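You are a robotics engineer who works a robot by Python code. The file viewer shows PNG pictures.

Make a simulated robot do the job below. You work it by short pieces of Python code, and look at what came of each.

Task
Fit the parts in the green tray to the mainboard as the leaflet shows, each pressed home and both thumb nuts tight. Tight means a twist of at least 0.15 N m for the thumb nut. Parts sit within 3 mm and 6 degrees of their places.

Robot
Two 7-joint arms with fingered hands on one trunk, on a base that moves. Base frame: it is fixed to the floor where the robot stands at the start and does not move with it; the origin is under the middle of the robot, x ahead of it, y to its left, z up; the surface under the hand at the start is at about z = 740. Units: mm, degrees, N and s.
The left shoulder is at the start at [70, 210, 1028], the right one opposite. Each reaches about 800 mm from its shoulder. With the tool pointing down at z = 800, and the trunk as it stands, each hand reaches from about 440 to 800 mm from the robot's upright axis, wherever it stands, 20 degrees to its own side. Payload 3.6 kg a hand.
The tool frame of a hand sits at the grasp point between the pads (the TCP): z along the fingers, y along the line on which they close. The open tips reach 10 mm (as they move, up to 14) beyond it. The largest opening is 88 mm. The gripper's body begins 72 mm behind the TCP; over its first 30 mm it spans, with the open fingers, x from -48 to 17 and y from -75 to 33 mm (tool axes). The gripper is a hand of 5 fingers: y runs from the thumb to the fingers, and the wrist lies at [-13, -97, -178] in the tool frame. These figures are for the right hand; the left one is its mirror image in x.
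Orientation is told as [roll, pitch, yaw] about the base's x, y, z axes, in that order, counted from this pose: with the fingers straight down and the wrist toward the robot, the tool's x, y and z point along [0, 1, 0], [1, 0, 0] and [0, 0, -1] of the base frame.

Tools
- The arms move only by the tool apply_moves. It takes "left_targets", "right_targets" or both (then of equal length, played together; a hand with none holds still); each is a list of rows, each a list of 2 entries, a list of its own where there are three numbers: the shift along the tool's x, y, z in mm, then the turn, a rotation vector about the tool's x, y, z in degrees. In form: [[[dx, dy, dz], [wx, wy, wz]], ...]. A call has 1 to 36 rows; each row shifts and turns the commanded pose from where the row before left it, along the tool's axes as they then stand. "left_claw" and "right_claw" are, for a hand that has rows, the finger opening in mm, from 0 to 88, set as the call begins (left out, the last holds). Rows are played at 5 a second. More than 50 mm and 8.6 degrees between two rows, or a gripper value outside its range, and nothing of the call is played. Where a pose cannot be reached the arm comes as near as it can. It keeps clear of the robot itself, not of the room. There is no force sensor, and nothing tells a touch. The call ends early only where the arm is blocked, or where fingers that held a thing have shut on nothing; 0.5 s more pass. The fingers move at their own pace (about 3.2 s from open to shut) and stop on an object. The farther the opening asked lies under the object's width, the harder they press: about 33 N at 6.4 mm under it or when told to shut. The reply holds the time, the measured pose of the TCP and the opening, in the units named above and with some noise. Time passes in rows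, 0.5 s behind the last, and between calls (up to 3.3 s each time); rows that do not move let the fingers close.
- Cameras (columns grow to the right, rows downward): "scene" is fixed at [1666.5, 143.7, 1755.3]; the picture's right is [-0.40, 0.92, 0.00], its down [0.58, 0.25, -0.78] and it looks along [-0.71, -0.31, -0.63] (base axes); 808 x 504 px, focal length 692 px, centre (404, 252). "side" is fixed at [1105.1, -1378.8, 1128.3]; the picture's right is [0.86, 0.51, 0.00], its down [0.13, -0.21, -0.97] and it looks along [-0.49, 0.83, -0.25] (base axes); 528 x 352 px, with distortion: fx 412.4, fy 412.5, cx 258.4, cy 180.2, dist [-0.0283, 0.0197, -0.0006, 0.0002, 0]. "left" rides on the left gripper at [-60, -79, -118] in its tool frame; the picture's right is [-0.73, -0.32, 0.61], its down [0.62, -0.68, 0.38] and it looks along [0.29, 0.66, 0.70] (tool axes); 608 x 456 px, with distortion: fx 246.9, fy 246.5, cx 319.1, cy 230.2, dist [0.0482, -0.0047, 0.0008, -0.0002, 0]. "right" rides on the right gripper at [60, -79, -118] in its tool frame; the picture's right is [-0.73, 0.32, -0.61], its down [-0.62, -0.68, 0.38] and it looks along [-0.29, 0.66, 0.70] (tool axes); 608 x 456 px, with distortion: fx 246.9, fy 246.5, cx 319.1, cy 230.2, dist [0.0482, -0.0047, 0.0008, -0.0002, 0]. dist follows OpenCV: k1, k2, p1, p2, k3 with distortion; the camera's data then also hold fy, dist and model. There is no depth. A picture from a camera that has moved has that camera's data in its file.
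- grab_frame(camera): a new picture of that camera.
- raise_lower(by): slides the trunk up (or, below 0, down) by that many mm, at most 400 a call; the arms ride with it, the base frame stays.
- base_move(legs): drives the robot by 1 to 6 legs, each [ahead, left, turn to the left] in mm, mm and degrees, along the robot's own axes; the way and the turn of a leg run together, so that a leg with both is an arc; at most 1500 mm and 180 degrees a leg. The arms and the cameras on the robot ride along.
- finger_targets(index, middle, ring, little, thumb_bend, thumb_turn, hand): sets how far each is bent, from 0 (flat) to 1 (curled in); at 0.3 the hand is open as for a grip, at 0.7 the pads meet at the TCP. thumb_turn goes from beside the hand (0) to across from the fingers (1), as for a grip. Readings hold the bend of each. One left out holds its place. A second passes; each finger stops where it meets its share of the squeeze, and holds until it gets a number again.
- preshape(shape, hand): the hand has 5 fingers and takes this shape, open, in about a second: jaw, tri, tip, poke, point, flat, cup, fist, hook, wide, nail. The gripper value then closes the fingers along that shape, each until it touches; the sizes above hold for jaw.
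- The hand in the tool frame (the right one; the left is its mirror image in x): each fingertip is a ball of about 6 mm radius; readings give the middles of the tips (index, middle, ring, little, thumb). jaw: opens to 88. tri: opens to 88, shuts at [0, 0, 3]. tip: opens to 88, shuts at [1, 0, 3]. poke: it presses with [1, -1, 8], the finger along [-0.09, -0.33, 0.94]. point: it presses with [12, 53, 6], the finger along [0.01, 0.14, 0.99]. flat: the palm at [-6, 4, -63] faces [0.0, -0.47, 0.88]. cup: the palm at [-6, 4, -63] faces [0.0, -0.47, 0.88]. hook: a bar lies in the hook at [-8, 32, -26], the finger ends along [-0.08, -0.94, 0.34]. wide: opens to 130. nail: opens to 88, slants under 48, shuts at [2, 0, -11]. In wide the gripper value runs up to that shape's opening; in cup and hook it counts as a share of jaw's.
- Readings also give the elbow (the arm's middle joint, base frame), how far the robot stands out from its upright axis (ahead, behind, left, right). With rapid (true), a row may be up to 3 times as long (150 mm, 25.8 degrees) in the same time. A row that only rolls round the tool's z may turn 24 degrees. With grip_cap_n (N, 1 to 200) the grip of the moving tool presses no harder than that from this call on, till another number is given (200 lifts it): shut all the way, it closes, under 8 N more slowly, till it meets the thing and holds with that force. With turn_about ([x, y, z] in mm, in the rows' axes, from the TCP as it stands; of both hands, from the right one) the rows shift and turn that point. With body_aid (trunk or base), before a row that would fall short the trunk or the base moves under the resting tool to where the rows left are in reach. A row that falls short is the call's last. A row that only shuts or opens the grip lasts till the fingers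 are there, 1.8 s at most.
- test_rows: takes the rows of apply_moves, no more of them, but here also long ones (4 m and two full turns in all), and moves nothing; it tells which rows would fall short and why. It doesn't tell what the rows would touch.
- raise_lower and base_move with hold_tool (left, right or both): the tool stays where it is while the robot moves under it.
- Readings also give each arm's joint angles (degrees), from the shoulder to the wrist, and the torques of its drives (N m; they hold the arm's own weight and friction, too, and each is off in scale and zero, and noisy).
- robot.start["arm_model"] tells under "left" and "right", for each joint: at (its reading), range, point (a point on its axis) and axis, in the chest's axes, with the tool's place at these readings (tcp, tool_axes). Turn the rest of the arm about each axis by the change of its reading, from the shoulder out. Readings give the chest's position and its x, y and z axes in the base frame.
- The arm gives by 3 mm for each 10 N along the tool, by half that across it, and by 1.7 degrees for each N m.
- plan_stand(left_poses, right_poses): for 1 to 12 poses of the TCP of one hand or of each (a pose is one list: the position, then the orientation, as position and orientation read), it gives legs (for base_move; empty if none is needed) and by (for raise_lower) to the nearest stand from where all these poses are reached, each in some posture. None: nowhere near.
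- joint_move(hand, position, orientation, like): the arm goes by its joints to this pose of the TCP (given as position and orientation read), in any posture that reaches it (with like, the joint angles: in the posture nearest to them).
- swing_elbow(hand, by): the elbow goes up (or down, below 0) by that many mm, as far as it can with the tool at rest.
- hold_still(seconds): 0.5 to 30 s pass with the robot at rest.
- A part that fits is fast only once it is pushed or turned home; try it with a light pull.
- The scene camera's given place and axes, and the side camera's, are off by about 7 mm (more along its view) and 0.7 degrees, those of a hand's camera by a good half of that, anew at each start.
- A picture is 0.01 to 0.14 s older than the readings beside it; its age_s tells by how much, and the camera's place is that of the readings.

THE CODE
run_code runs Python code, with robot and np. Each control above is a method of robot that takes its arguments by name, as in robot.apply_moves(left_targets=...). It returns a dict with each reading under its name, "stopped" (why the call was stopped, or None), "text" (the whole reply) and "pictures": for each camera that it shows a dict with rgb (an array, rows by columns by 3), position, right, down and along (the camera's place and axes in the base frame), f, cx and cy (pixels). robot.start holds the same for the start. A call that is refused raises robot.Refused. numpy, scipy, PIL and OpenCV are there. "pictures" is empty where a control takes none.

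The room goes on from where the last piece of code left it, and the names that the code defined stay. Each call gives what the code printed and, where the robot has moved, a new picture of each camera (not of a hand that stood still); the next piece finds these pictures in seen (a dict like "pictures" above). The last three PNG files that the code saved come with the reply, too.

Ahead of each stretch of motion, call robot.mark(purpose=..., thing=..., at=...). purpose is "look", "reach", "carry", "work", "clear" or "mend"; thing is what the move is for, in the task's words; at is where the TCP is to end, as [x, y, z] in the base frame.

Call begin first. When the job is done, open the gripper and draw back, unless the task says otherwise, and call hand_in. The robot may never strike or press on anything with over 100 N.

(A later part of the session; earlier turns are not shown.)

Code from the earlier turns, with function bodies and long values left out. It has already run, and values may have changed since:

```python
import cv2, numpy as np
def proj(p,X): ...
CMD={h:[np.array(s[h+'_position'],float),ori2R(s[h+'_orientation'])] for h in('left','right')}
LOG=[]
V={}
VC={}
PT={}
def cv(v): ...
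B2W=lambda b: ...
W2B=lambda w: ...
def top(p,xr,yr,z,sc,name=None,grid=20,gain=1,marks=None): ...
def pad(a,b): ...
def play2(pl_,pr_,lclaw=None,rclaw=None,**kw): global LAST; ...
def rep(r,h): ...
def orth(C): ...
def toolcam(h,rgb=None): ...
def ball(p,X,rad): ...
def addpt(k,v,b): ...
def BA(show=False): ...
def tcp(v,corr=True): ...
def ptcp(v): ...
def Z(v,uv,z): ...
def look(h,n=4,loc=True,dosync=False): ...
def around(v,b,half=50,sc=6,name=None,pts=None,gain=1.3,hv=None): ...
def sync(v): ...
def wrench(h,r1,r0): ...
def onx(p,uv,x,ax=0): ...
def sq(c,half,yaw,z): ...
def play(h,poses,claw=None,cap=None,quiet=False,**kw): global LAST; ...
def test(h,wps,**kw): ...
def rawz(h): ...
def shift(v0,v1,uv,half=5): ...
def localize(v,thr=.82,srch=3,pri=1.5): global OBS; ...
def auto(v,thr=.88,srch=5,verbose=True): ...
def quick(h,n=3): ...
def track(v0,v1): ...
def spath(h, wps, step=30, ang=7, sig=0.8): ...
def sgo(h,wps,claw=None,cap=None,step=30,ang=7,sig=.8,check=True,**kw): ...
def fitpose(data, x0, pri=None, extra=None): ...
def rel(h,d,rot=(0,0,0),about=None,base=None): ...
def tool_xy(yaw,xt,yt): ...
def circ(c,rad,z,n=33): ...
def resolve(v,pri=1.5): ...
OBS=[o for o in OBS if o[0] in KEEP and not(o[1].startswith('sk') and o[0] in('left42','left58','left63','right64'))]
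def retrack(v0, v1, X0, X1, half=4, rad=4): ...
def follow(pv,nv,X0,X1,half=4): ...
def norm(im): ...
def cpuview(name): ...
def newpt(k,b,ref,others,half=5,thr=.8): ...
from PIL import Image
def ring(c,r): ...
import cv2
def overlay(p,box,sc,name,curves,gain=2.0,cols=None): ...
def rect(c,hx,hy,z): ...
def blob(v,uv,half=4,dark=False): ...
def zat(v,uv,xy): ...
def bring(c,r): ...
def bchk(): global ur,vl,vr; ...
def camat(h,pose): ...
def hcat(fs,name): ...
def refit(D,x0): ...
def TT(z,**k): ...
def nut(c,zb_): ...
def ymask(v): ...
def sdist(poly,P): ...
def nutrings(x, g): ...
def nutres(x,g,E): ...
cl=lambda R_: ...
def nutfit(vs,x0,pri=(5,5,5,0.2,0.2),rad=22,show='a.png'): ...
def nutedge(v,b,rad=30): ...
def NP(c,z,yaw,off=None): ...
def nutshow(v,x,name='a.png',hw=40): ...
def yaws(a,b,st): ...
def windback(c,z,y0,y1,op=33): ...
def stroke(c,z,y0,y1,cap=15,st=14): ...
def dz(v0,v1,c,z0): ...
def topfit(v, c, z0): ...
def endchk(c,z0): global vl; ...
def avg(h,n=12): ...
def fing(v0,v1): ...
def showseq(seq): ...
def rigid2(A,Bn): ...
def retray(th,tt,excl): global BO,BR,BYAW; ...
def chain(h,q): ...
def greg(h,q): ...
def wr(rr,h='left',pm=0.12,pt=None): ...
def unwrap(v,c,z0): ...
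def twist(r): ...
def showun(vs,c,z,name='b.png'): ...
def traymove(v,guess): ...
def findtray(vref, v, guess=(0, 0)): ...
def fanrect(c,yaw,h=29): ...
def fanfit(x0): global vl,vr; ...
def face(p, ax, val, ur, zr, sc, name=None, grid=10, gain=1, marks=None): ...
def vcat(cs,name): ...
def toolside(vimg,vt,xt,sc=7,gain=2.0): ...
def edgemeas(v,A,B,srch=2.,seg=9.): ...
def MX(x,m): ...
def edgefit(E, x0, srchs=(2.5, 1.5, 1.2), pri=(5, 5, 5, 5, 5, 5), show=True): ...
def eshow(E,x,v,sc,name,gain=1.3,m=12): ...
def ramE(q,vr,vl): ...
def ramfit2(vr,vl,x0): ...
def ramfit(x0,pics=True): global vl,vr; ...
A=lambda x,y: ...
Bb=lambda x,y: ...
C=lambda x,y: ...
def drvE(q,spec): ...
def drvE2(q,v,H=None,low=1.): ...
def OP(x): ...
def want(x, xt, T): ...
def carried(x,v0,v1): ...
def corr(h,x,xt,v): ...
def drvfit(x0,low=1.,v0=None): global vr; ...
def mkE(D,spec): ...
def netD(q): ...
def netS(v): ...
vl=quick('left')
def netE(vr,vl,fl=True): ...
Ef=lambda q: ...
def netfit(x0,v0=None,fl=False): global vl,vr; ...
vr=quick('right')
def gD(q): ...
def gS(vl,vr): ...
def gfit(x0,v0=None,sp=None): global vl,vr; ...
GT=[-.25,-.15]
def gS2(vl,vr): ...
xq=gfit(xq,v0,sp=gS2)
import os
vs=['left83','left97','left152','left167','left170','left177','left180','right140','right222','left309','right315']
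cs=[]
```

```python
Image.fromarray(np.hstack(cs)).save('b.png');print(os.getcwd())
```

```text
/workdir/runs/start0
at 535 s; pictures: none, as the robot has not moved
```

View /workdir/runs/start0/b.png

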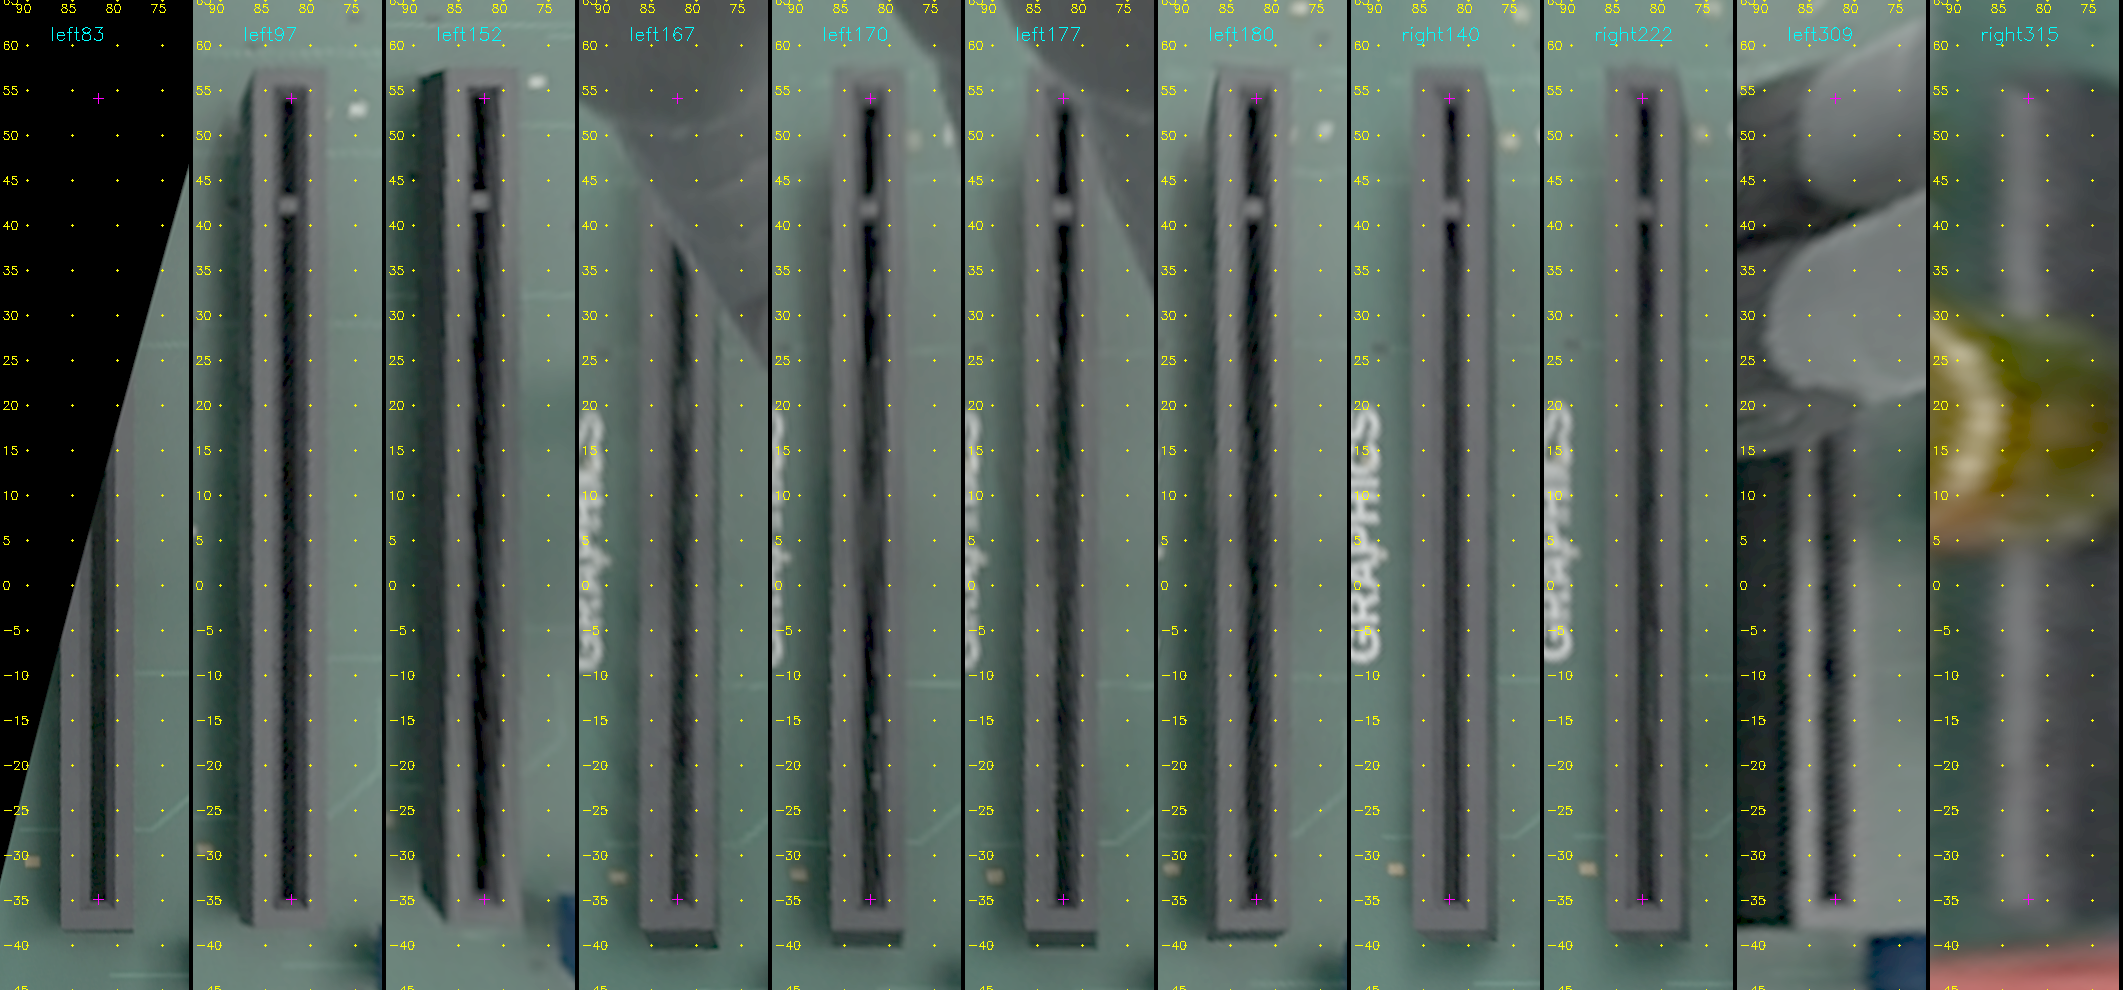

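```python
for h,r,c in LOG[-14:]:
    if h=='left':
        k=[x for x in r.keys() if 'left' in x]
        print(round(r['time'],1) if 'time' in r else None, W2B(c[0]).round(1), [ (x,np.round(r[x],2).tolist()) for x in k if 'tip' in x or 'bend' in x or 'finger' in x or 'claw' in x or 'open' in x])
print(r.keys())
print(r['text'])
```

```text
None [ 16.  155.7 798.5] [('left_finger_gap', 30.9), ('left_bend', [0.56, 0.55, 0.95, 0.96, 0.56, 1.0]), ('left_fingertips', [[-7.7, 22.0, 3.2], [6.7, 21.4, 4.0], [21.4, -6.2, -46.1], [30.9, -7.4, -51.5], [0.2, -22.5, 4.3]])]
None [ 16.  154.5 798. ] [('left_finger_gap', 8.8), ('left_bend', [0.67, 0.67, 0.98, 0.99, 0.63, 1.0]), ('left_fingertips', [[-4.0, 10.1, 2.6], [7.9, 9.6, 2.9], [19.7, -6.0, -51.1], [30.2, -6.7, -55.9], [0.0, -12.1, 2.5]])]
None [ 16.  154.5 816. ] [('left_finger_gap', 8.1), ('left_bend', [0.68, 0.68, 1.0, 1.0, 0.63, 1.0]), ('left_fingertips', [[-2.0, 9.2, 2.6], [6.3, 9.7, 2.8], [21.1, -3.2, -54.9], [31.8, -6.1, -59.8], [-0.4, -13.3, 1.6]])]
None [  7.5  86.3 832.4] [('left_finger_gap', 7.2), ('left_bend', [0.66, 0.67, 1.0, 1.0, 0.63, 1.0]), ('left_fingertips', [[-9.8, 9.8, 2.7], [7.2, 9.2, 3.0], [21.1, -3.2, -54.9], [31.8, -6.1, -59.8], [-0.4, -13.3, 1.6]])]
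None [ 11.1  87.6 826.4] [('left_finger_gap', 7.4), ('left_bend', [0.66, 0.67, 1.0, 1.0, 0.63, 1.0]), ('left_fingertips', [[-9.9, 10.1, 2.7], [7.4, 9.0, 2.9], [21.1, -3.2, -54.9], [31.8, -6.1, -59.8], [-1.4, -13.4, 2.0]])]
None [ 10.9  87.7 820.4] [('left_finger_gap', 7.9), ('left_bend', [0.69, 0.7, 1.0, 1.0, 0.62, 1.0]), ('left_fingertips', [[-10.1, 6.5, 2.7], [7.8, 7.6, 1.7], [21.1, -3.2, -54.9], [31.8, -6.1, -59.8], [-2.0, -15.7, 1.5]])]
dict_keys(['stopped', 'text', 't', 'left_position', 'left_orientation', 'left_finger_gap', 'left_shape', 'left_bend', 'left_fingertips', 'left_joint angles', 'left_joint torques', 'left_elbow', 'right_position', 'right_orientation', 'right_finger_gap', 'right_shape', 'right_bend', 'right_fingertips', 'right_joint angles', 'right_joint torques', 'right_elbow', "left joints allow a turn about the tool's z of", 'trunk travel left (down, up)', 'robot x, y, heading', 'stands out', 'chest position', 'chest axes', 'pictures'])
t: 535.1
left_position: [624.9, 76.3, 823.3]
left_orientation: [-2.5, -3.4, -102.3]
left_finger_gap: 7.9
left_shape: tri
left_bend: [0.69, 0.7, 1.0, 1.0, 0.62, 1.0]
left_fingertips: [[-10.1, 6.5, 2.7], [7.8, 7.6, 1.7], [21.1, -3.2, -54.9], [31.8, -6.1, -59.8], [-2.0, -15.7, 1.5]]
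left_joint angles: [91.7, 55.7, -109.2, 96.7, 128.9, -51.8, -67.5]
left_joint torques: [11.04, 0.5, 6.02, -0.26, 0.03, 0.12, -0.05]
left_elbow: [478.2, 382.1, 1084.0]
right_position: [619.7, -116.2, 869.6]
right_orientation: [1.6, -4.3, 79.5]
right_finger_gap: 17.6
right_shape: tri
right_bend: [0.62, 0.62, 0.95, 0.96, 0.63, 1.0]
right_fingertips: [[6.3, 15.5, 2.5], [-7.1, 14.5, 3.0], [-20.7, -5.1, -45.4], [-30.0, -6.3, -51.6], [-0.3, -15.7, 2.6]]
right_joint angles: [84.6, 30.8, -90.6, 87.0, 114.8, -55.2, -45.7]
right_joint torques: [15.0, 0.27, 6.0, 1.49, 0.48, 0.37, 0.14]
right_elbow: [381.2, -408.7, 1063.1]
left joints allow a turn about the tool's z of: [60.0, -30.0]
trunk travel left (down, up): [-625.0, 315.0]
robot x, y, heading: [119.8, 5.1, -12.6]
stands out: [589.0, 267.0, 521.0, 407.0]
chest position: [122.9, 3.6, 1087.9]
chest axes: [[0.9754, -0.2205, -0.0031], [0.2205, 0.9754, -0.0005], [0.0032, -0.0002, 1.0]]
at 535 s; pictures: none, as the robot has not moved
```

```python
robot.mark(purpose='mend',thing='graphics card',at=B2W(np.array([11,88,827.5])).tolist())
v0=vl
p0=tuple(CMD['left'])
rfree=play('left',[rel('left',[0,0,z],base=p0) for z in (2.5,5,7)])
xq=gfit(xq,v0,sp=gS2)
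```

```text
left t 536.2 stop None B [ 11.67  90.76 827.6 ] ori [ -2.4   -3.4  -90.29] gap 8.0 | cmd [ 10.92  87.71 827.42] [ -2.44  -3.24 -90.37]
   q [92.2, 56.1, -108.9, 97.3, 128.8, -52.3, -66.9] tau [12.54, -0.24, 7.37, -0.7, 0.44, 0.17, 0.07] chest [123.2, 3.7, 1087.9] 
   tips [[-9.1, 7.6, 3.3], [8.1, 9.4, 3.3], [21.1, -3.2, -54.9], [31.8, -6.1, -59.8], [1.2, -14.3, 2.0]]
right321 n 15 rms 0.21 corr [-1.55 -0.64 -0.76 -0.02  0.01  0.13]
left322 n 10 rms 0.26 corr [ 0.23 -1.31  2.03  0.09 -0.05  0.12]
pose [  9.89  85.58 836.05  -4.71  -1.3   -2.39] sd [0.11 0.18 0.16 0.27 0.17 0.09] n 31 rms 0.28
pose [  9.87  85.18 836.31  -4.11  -1.38  -2.29] sd [0.12 0.1  0.17 0.11 0.16 0.07] n 53 rms 0.24
  edges [(0, 11, -0.01), (1, 11, -0.05), (2, 4, 0.3), (3, 8, 0.04), (4, 1, -0.49), (5, 1, -0.83), (6, 6, -0.15), (7, 4, -0.05), (8, 1, -0.04), (9, 3, -0.13), (10, 2, -0.32), (11, 1, 0.12)]
tab ends [-33.53  82.33 773.62] [ 55.37  78.78 775.77] top-tcp [-0.25 -4.12  9.38] tcp-cmd [-0.81  1.58 -0.48]
at 536 s; pictures: scene, left, side, a.png
```

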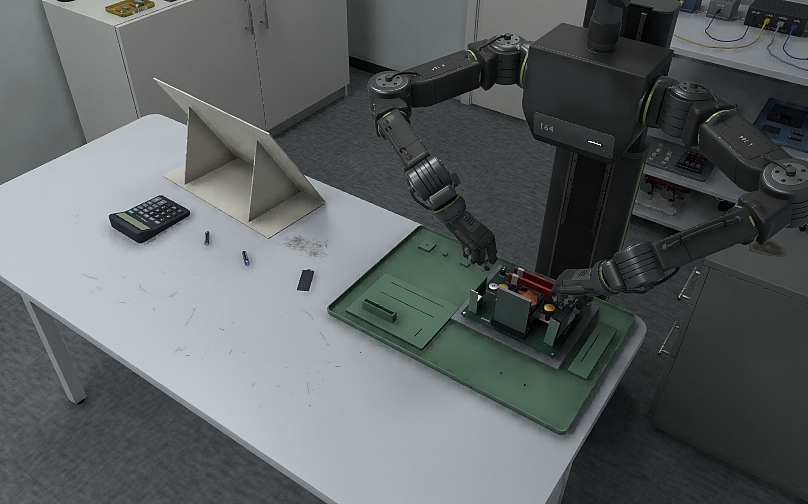

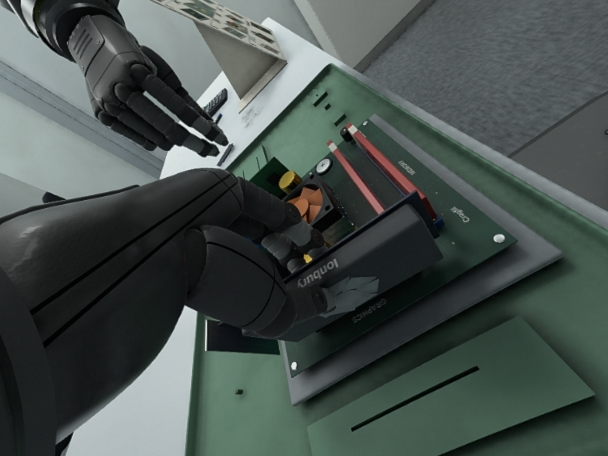

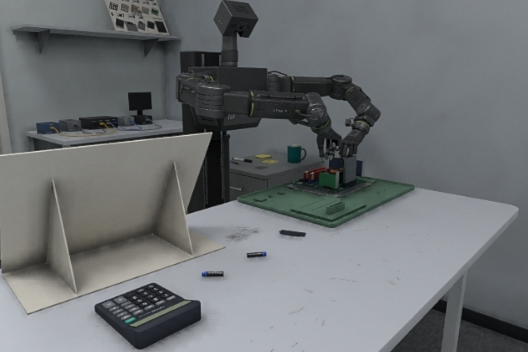

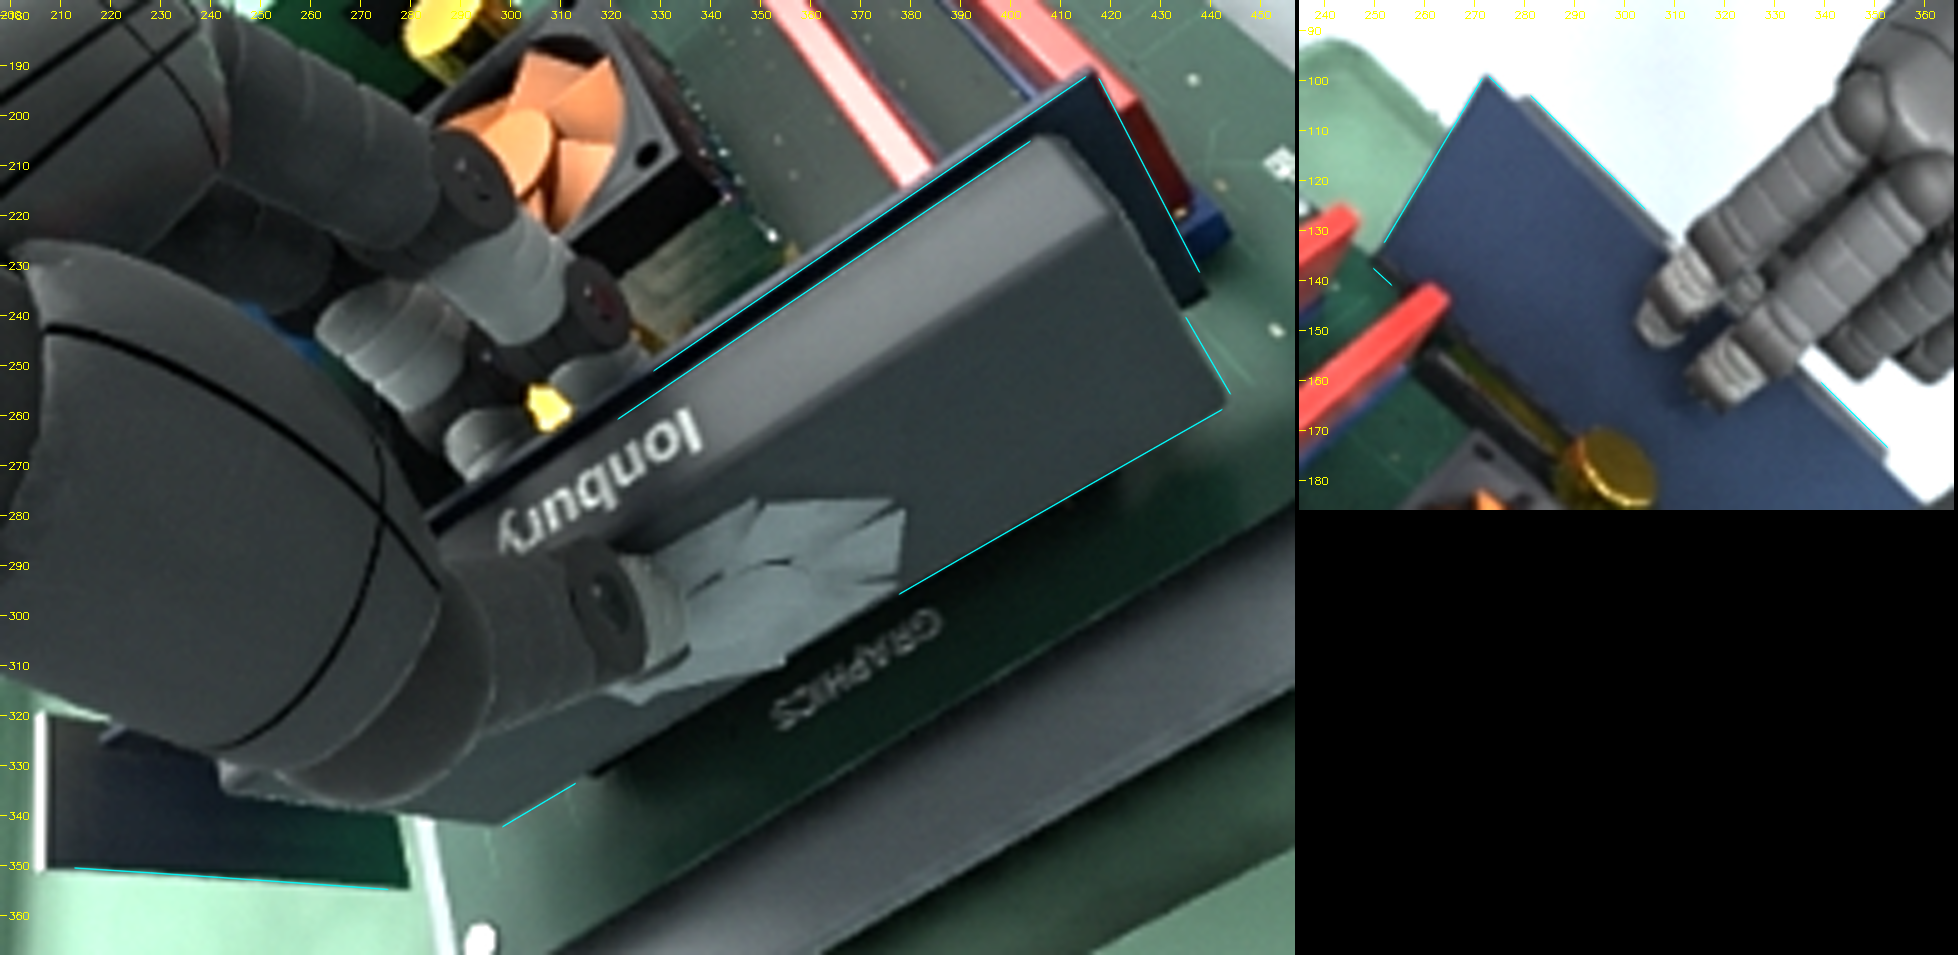

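```python
v0=vl; rfree=sgo('left',[corr('left',xq,[9.9,82.4,835.2,0,0,0],vl)],step=4,ang=2.0)
xq=gfit(xq,v0,sp=gS2)
```

```text
left t 537.6 stop None B [  9.98  87.64 826.9 ] ori [ -3.6    0.8  -87.89] gap 8.0 | cmd [ 10.57  85.6  826.62] [ -3.68   0.91 -88.01]
   q [94.7, 54.5, -111.2, 98.6, 124.3, -51.6, -59.0] tau [12.55, -0.61, 6.94, -0.22, 0.3, 0.34, 0.05] chest [123.2, 3.6, 1087.9] 
   tips [[-9.1, 7.6, 3.3], [8.1, 9.4, 3.3], [21.1, -3.2, -54.9], [31.8, -6.1, -59.8], [1.2, -14.3, 2.0]]
right323 n 15 rms 0.23 corr [-1.52 -0.57 -0.76 -0.02 -0.01  0.13]
left324 n 8 rms 0.13 corr [ 0.13 -2.5   1.48  0.14  0.03  0.04]
pose [  9.96  81.56 834.94  -0.48  -0.16   0.46] sd [0.12 0.17 0.17 0.26 0.18 0.08] n 31 rms 0.17
pose [  9.93  81.26 835.12  -0.    -0.17   0.55] sd [0.12 0.08 0.16 0.11 0.16 0.07] n 53 rms 0.16
  edges [(0, 11, -0.04), (1, 11, -0.01), (2, 4, 0.04), (3, 8, 0.06), (4, 1, -0.32), (5, 1, -0.5), (6, 6, -0.08), (7, 4, -0.21), (8, 1, 0.04), (9, 3, -0.05), (10, 2, -0.3), (11, 1, 0.1)]
tab ends [-34.63  80.68 773.19] [ 54.37  81.53 773.46] top-tcp [ 0.16 -4.81  9.12] tcp-cmd [-0.8   0.47 -0.62]
at 538 s; pictures: scene, left, side, a.png
```

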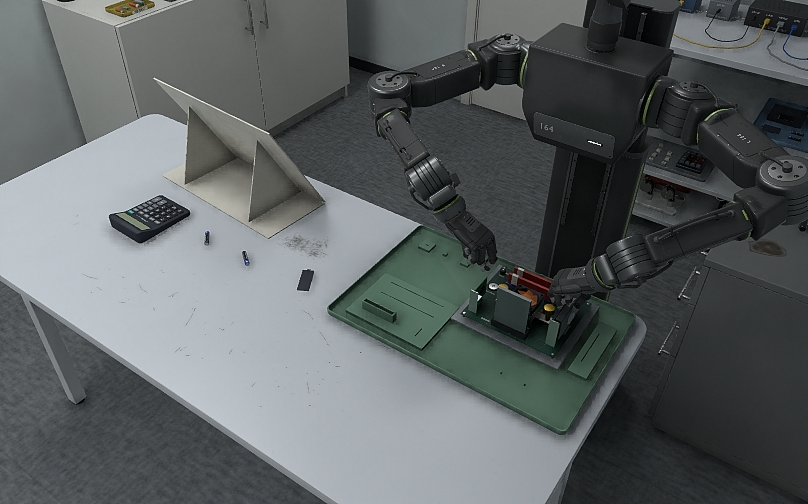

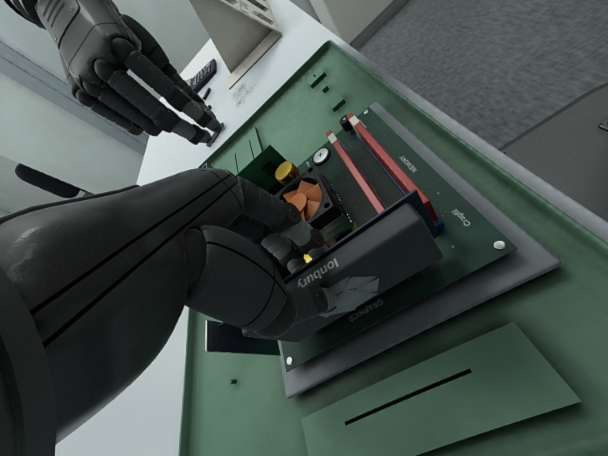

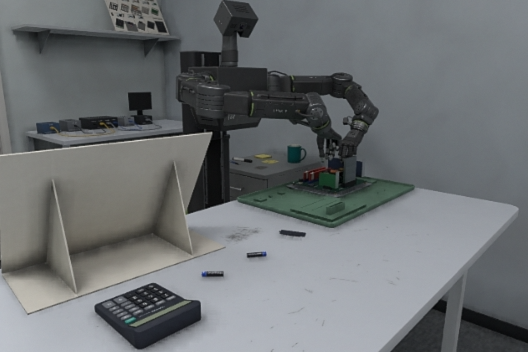

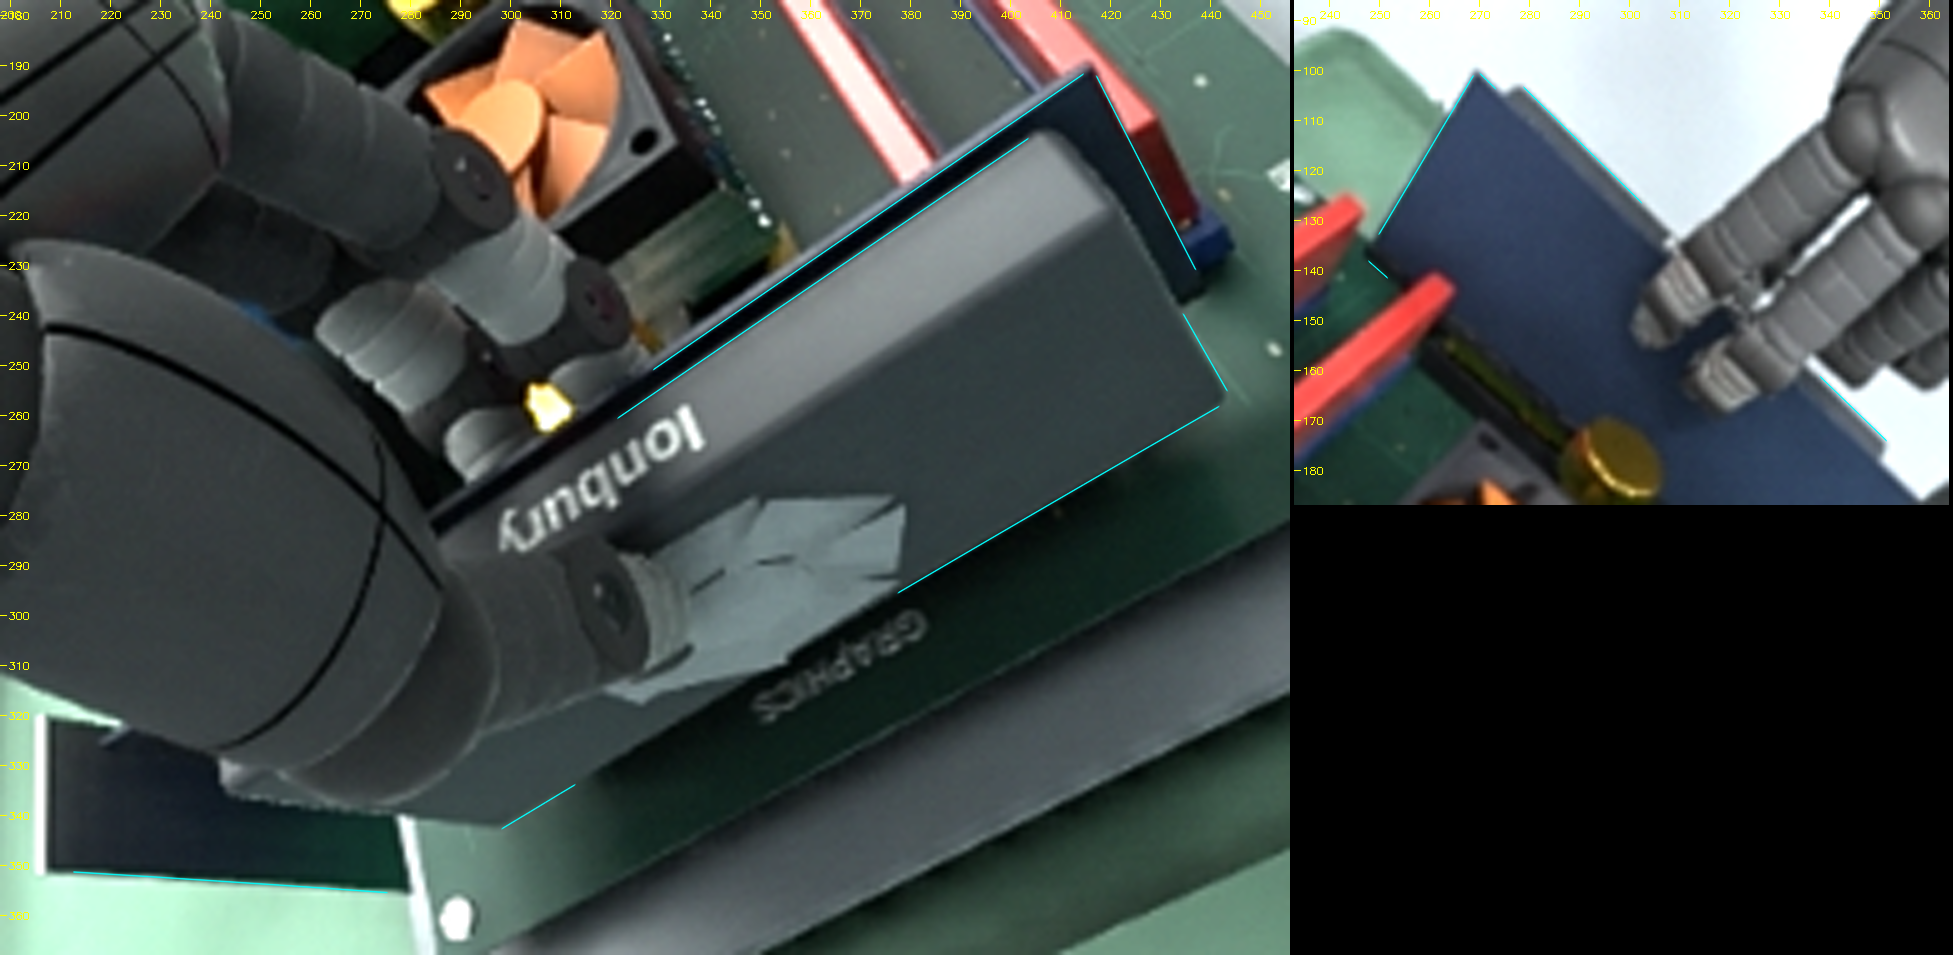

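```python
print([o[1] for o in OBS if o[0]==vl],[W2B(PT[o[1]]).round(1).tolist() for o in OBS if o[0]==vl])
print([o[1] for o in OBS if o[0]=='left318'])
print([o[1] for o in OBS if o[0]==vr])
print(W2B(np.array(cv(vr)['position'])))
XS={'right315':[5.8,80.54,841.39,3.29,-.53,-3.93],'right317':[10.14,81.8,835.3,.35,.16,-.19],'right319':[9.42,86.07,832.35,-6.73,-.69,3.29],'right321':[9.87,85.18,836.31,-4.11,-1.38,-2.29],'right323':list(xq)}
cs=[]
for v,x in XS.items():
    p=cv(v);x=np.array(x)
    c=face(v,1,81.4,(-45,65),(760,790),16,None,grid=5,gain=2.2)
    C=W2B(np.array(p['position']))
    def pl(b):
        t=(81.4-C[1])/(b[1]-C[1]);q=C+t*(b-C);return [(65-q[0])*16,(790-q[2])*16]
    def dots(P,col):
        for b in P: cv2.circle(c,tuple(np.round(pl(b)).astype(int).tolist()),2,col,-1)
    dots([W2B(MX(x,(GT[0]+u,GT[1]-.8,z))) for u,z in [(u,-61.8) for u in np.linspace(-44.5,44.5,12)]+[(s,z) for s in(-44.5,44.5) for z in (-60,-58)]],(255,0,255))
    dots([np.array([u,y,771.5]) for u in (-35.7,55.3) for y in (80.25,82.15,84.05)],(0,255,255))
    dots([np.array([u,y,771.5]) for u in (-38.2,57.5) for y in (78.15,86.15)],(255,0,0))
    cs.append(c)
vcat(cs,'a.png')
```

```text
['scFL', 'scNR', 'g2', 'm0', 'm1', 'm2', 'm4', 'm5'] [[85.8, 99.1, 764.4], [-86.1, -98.7, 764.4], [1.4, -96.5, 763.5], [-82.0, 74.0, 763.5], [-82.0, 66.0, 763.5], [-82.4, 43.0, 763.5], [-81.4, 8.0, 763.5], [-81.4, -8.0, 763.5]]
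['scFL', 'scNR', 'h3', 'd12', 'm0', 'm1', 'm2', 'm4', 'm5']
['scFR', 'scNR', 'c1', 'c2', 'c3', 'c4', 'c5', 'c6', 'g1', 'g2', 'g4', 'g6', 'd4', 'd6', 'd11']
[  -3.47 -187.47  981.58]
at 538 s; pictures: none, as the robot has not moved
```

View /workdir/runs/start0/a.png

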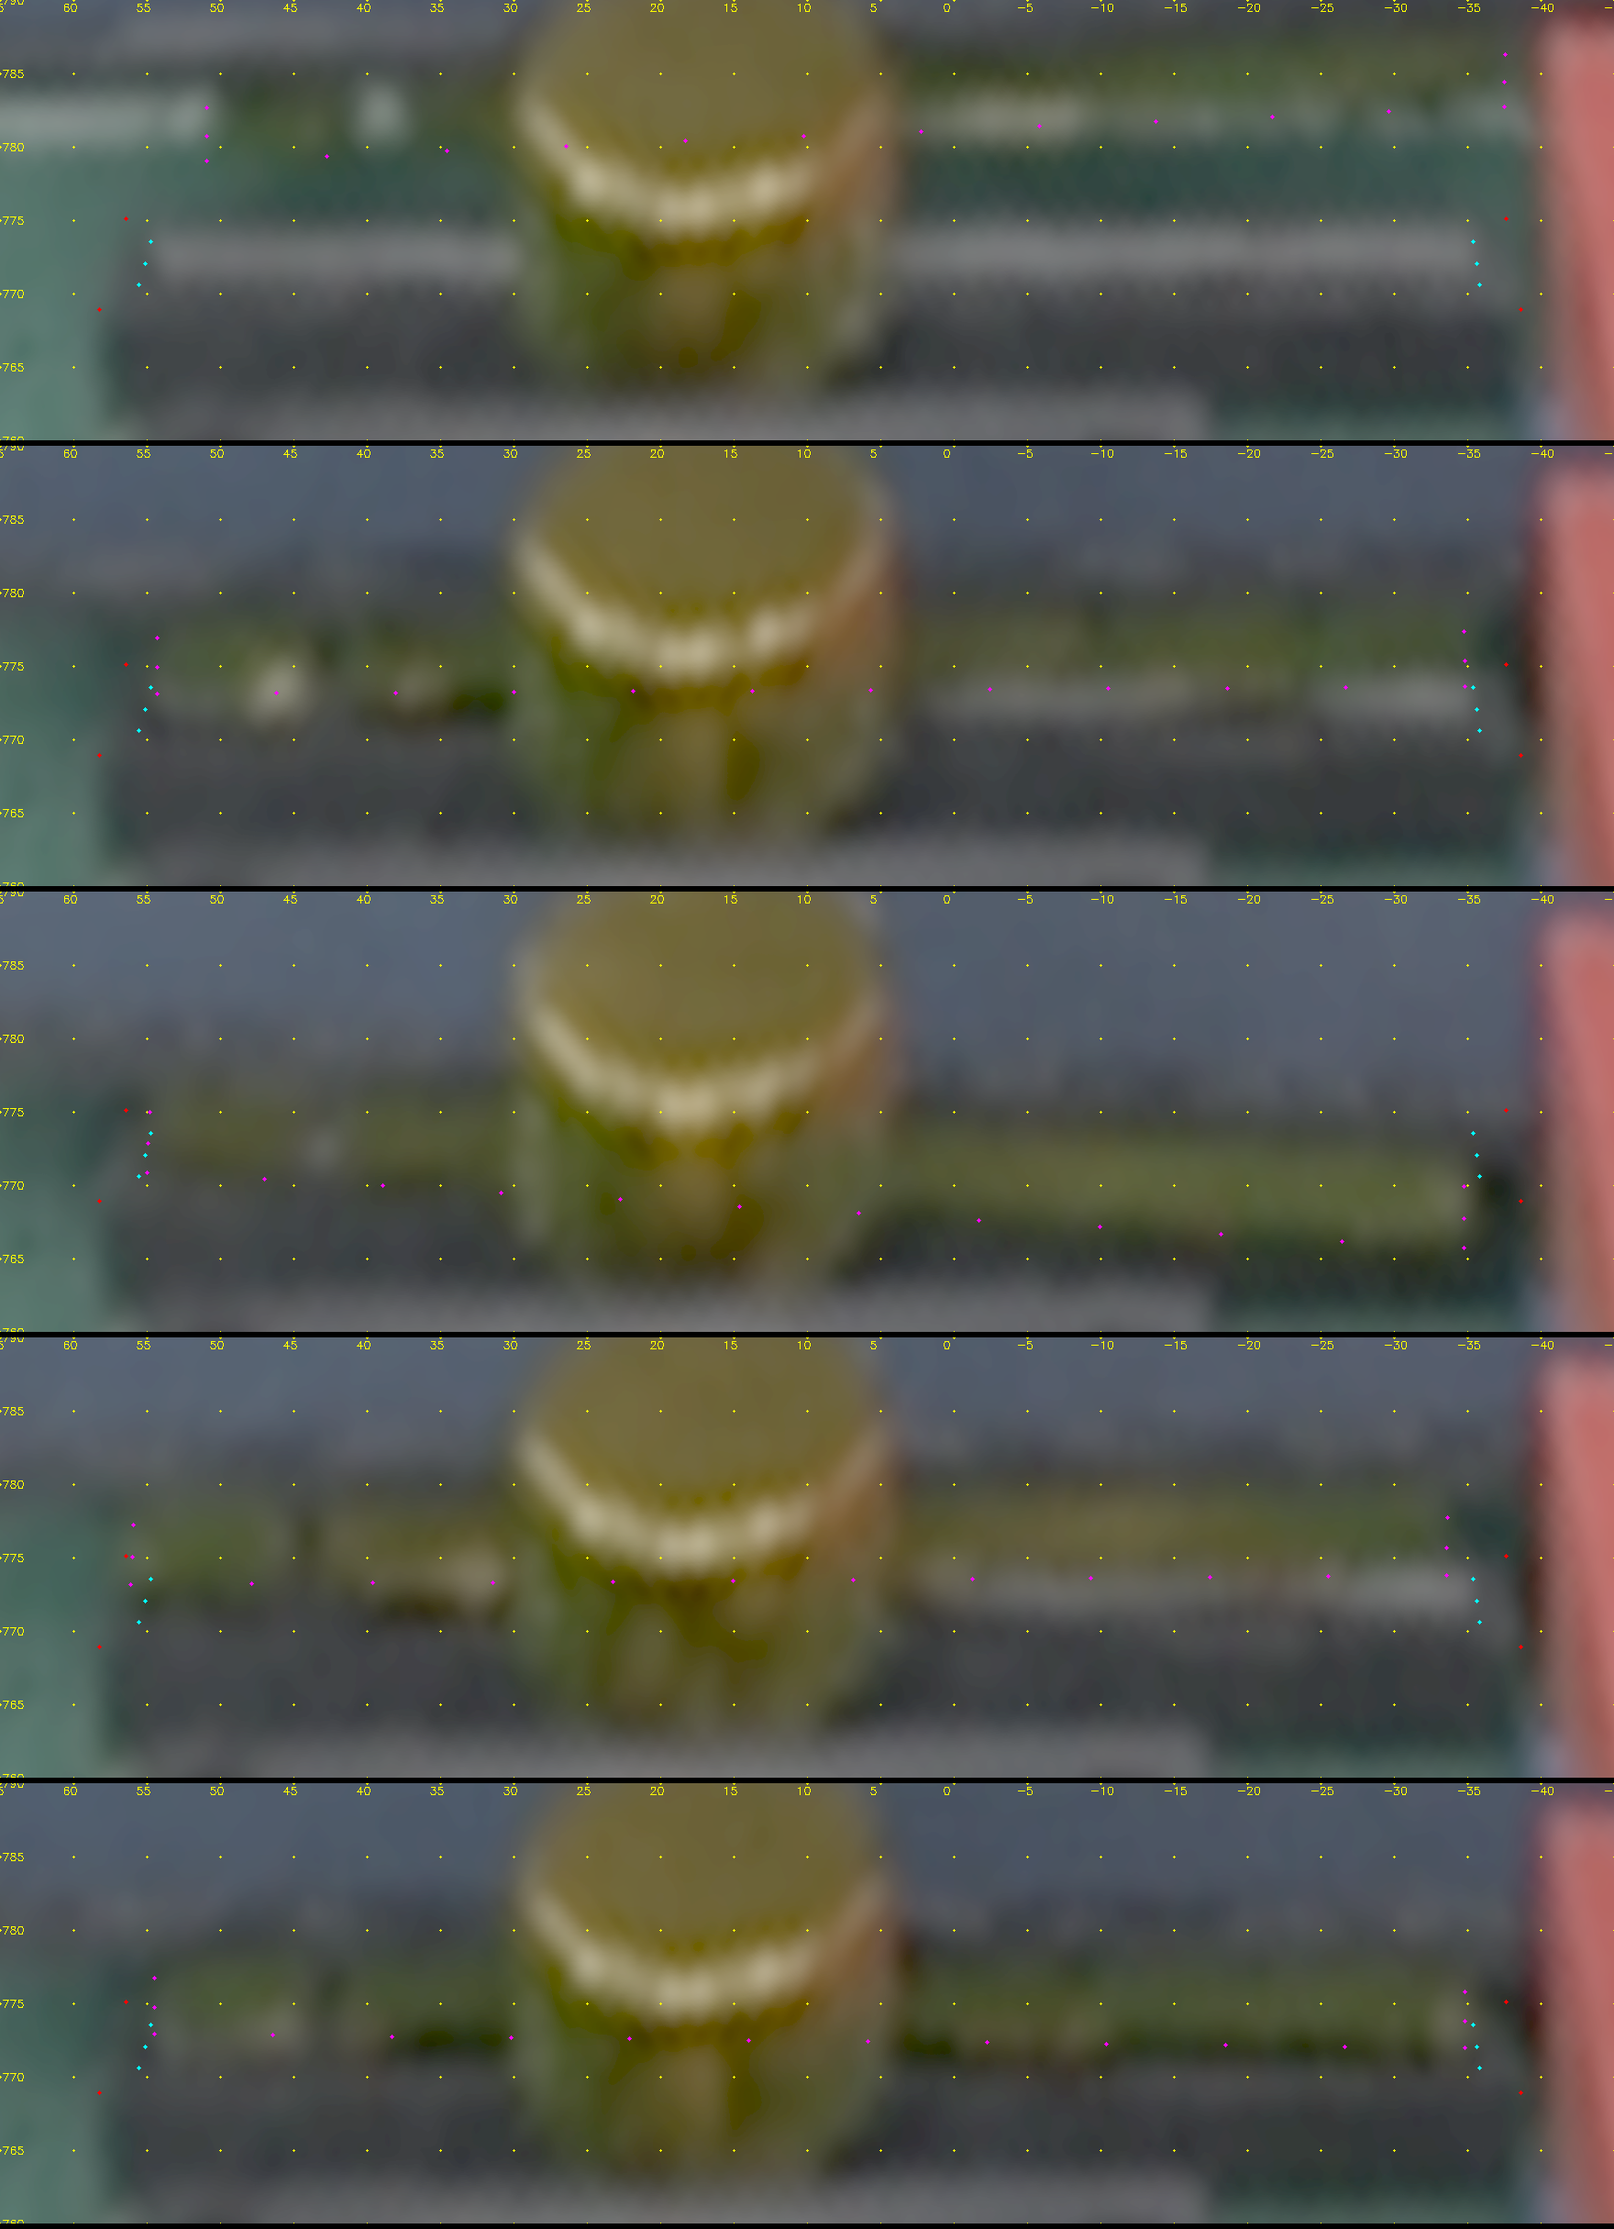

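```python
robot.mark(purpose='work',thing='graphics card',at=B2W(np.array([10.7,87,818.])).tolist())
v0=vl; pt=corr('left',xq,[10.0,82.7,834.1,0,0,0],vl)
rfree=play('left',[rel('left',[0,0,.8],base=pt),pt])
xq=gfit(xq,v0,sp=gS2)
```

```text
left t 538.3 stop None B [ 11.24  88.93 825.8 ] ori [ -3.7    0.7  -88.39] gap 8.0 | cmd [ 10.65  87.04 825.6 ] [ -3.85   0.92 -88.56]
   q [94.5, 54.4, -111.0, 98.1, 124.7, -52.2, -59.9] tau [11.83, -0.49, 7.03, -0.8, 0.39, 0.26, 0.0] chest [123.2, 3.6, 1087.9] 
   tips [[-9.1, 7.6, 3.3], [8.1, 9.4, 3.3], [21.1, -3.2, -54.9], [31.8, -6.1, -59.8], [-0.1, -14.0, 1.3]]
right325 n 15 rms 0.23 corr [-1.45 -0.48 -0.82 -0.01 -0.01  0.12]
left326 n 10 rms 0.17 corr [ 0.26 -1.69  1.45  0.03  0.05  0.06]
pose [ 10.45  83.12 834.46  -0.64  -0.18   0.17] sd [0.11 0.17 0.17 0.26 0.18 0.09] n 29 rms 0.19
pose [ 10.34  82.74 834.65  -0.03  -0.14   0.31] sd [0.12 0.09 0.16 0.11 0.16 0.07] n 51 rms 0.2
  edges [(0, 11, -0.04), (1, 11, -0.01), (2, 3, 0.06), (3, 7, 0.07), (4, 1, -0.42), (5, 1, -0.75), (6, 6, -0.1), (7, 4, -0.21), (8, 1, -0.06), (9, 3, -0.07), (10, 2, -0.28), (11, 1, 0.16)]
tab ends [-34.25  82.31 772.74] [ 54.75  82.8  772.96] top-tcp [-0.06 -4.78  9.16] tcp-cmd [-0.25  0.48 -0.11]
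at 538 s; pictures: scene, side, a.png
```

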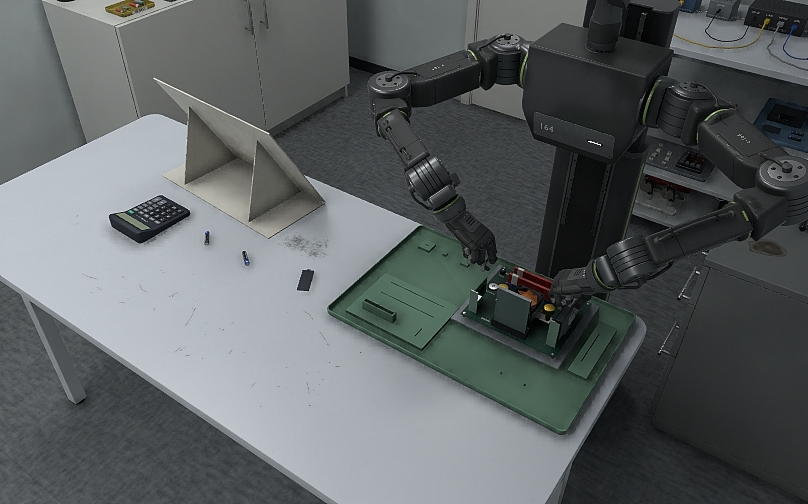

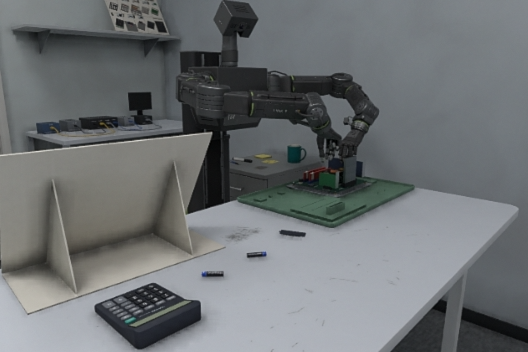

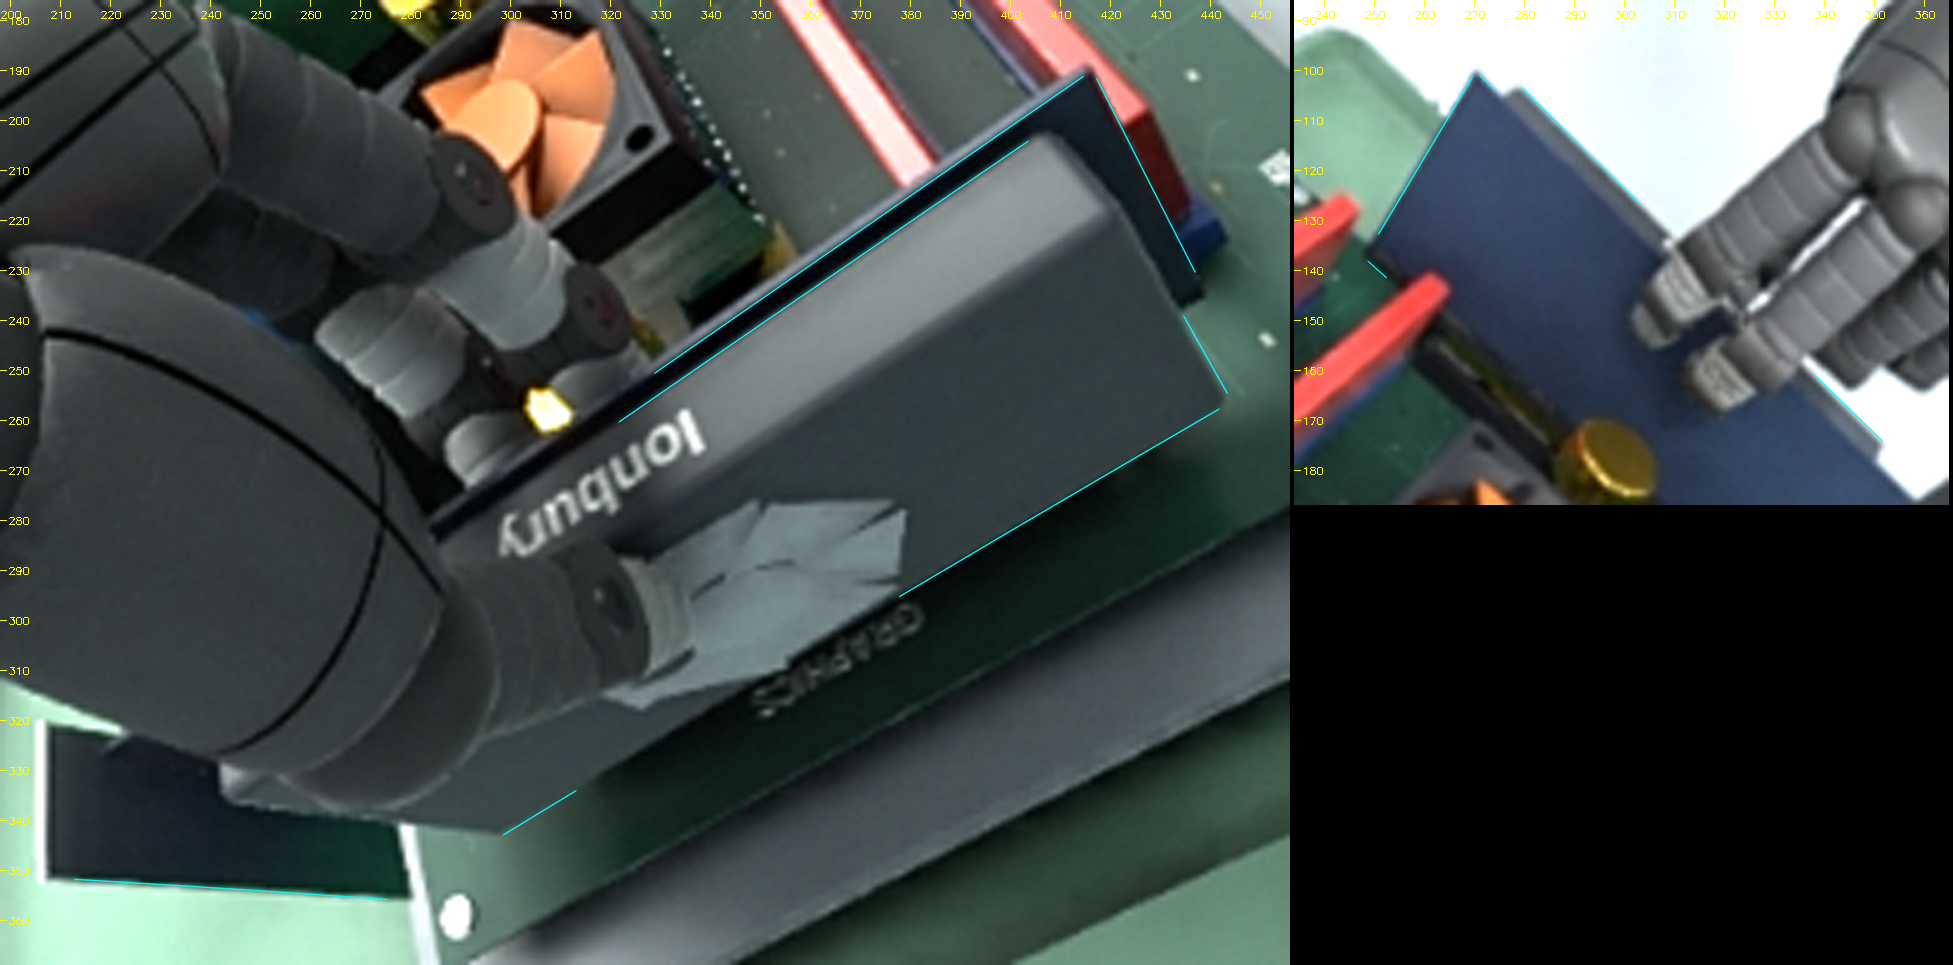

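```python
v0=vl
p1=rel('left',[-0.9,-0.1,-0.4],(0,0.1,-0.25),about=np.array([10.2,82.5,773.]))
r=play('left',[p1,rel('left',[0,0,-1.2],base=p1),rel('left',[0,0,-2.6],base=p1)])
wrench('left',r,rfree)
xq=gfit(xq,v0,sp=gS2)
```

```text
left t 539.2 stop None B [  8.94  87.73 823.5 ] ori [ -3.7    0.8  -88.79] gap 8.0 | cmd [  9.86  86.94 822.6 ] [ -3.95   0.92 -88.81]
   q [94.1, 54.4, -110.8, 97.9, 124.8, -52.4, -60.5] tau [11.14, -0.47, 6.7, -0.64, 0.22, 0.37, -0.04] chest [123.0, 3.7, 1088.0] 
   tips [[-7.8, 8.9, 2.9], [9.0, 7.6, 3.1], [21.1, -3.2, -54.9], [31.8, -6.1, -59.8], [-0.9, -13.7, 1.9]]
wrench on tool (tool axes) [ 0.95 -0.39 -1.47 -0.03 -0.32  0.17] | vertical only: F -1.6 at x,y -76.6 -51.3
right327 n 15 rms 0.23 corr [-1.37 -0.58 -0.81 -0.02 -0.01  0.13]
left328 n 9 rms 0.14 corr [ 0.1  -1.15 -0.34  0.01  0.08  0.05]
pose [  9.34  83.09 833.19   0.09  -0.81   2.72] sd [0.13 0.17 0.25 0.27 0.23 0.09] n 32 rms 0.32
pose [  9.54  82.61 832.94   0.79  -0.35   2.88] sd [0.14 0.09 0.18 0.12 0.17 0.07] n 53 rms 0.23
  edges [(0, 11, -0.07), (1, 10, 0.02), (2, 4, 0.11), (3, 8, 0.09), (4, 0, 9.0), (5, 2, -0.53), (6, 7, -0.07), (7, 4, -0.34), (8, 1, -0.08), (9, 3, -0.03), (10, 2, -0.41), (11, 1, 0.26)]
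tab ends [-34.81  81.08 770.87] [ 54.08  85.56 771.42] top-tcp [ 0.08 -5.25  9.01] tcp-cmd [-0.4   0.92  1.33]
at 539 s; pictures: scene, side, a.png
```

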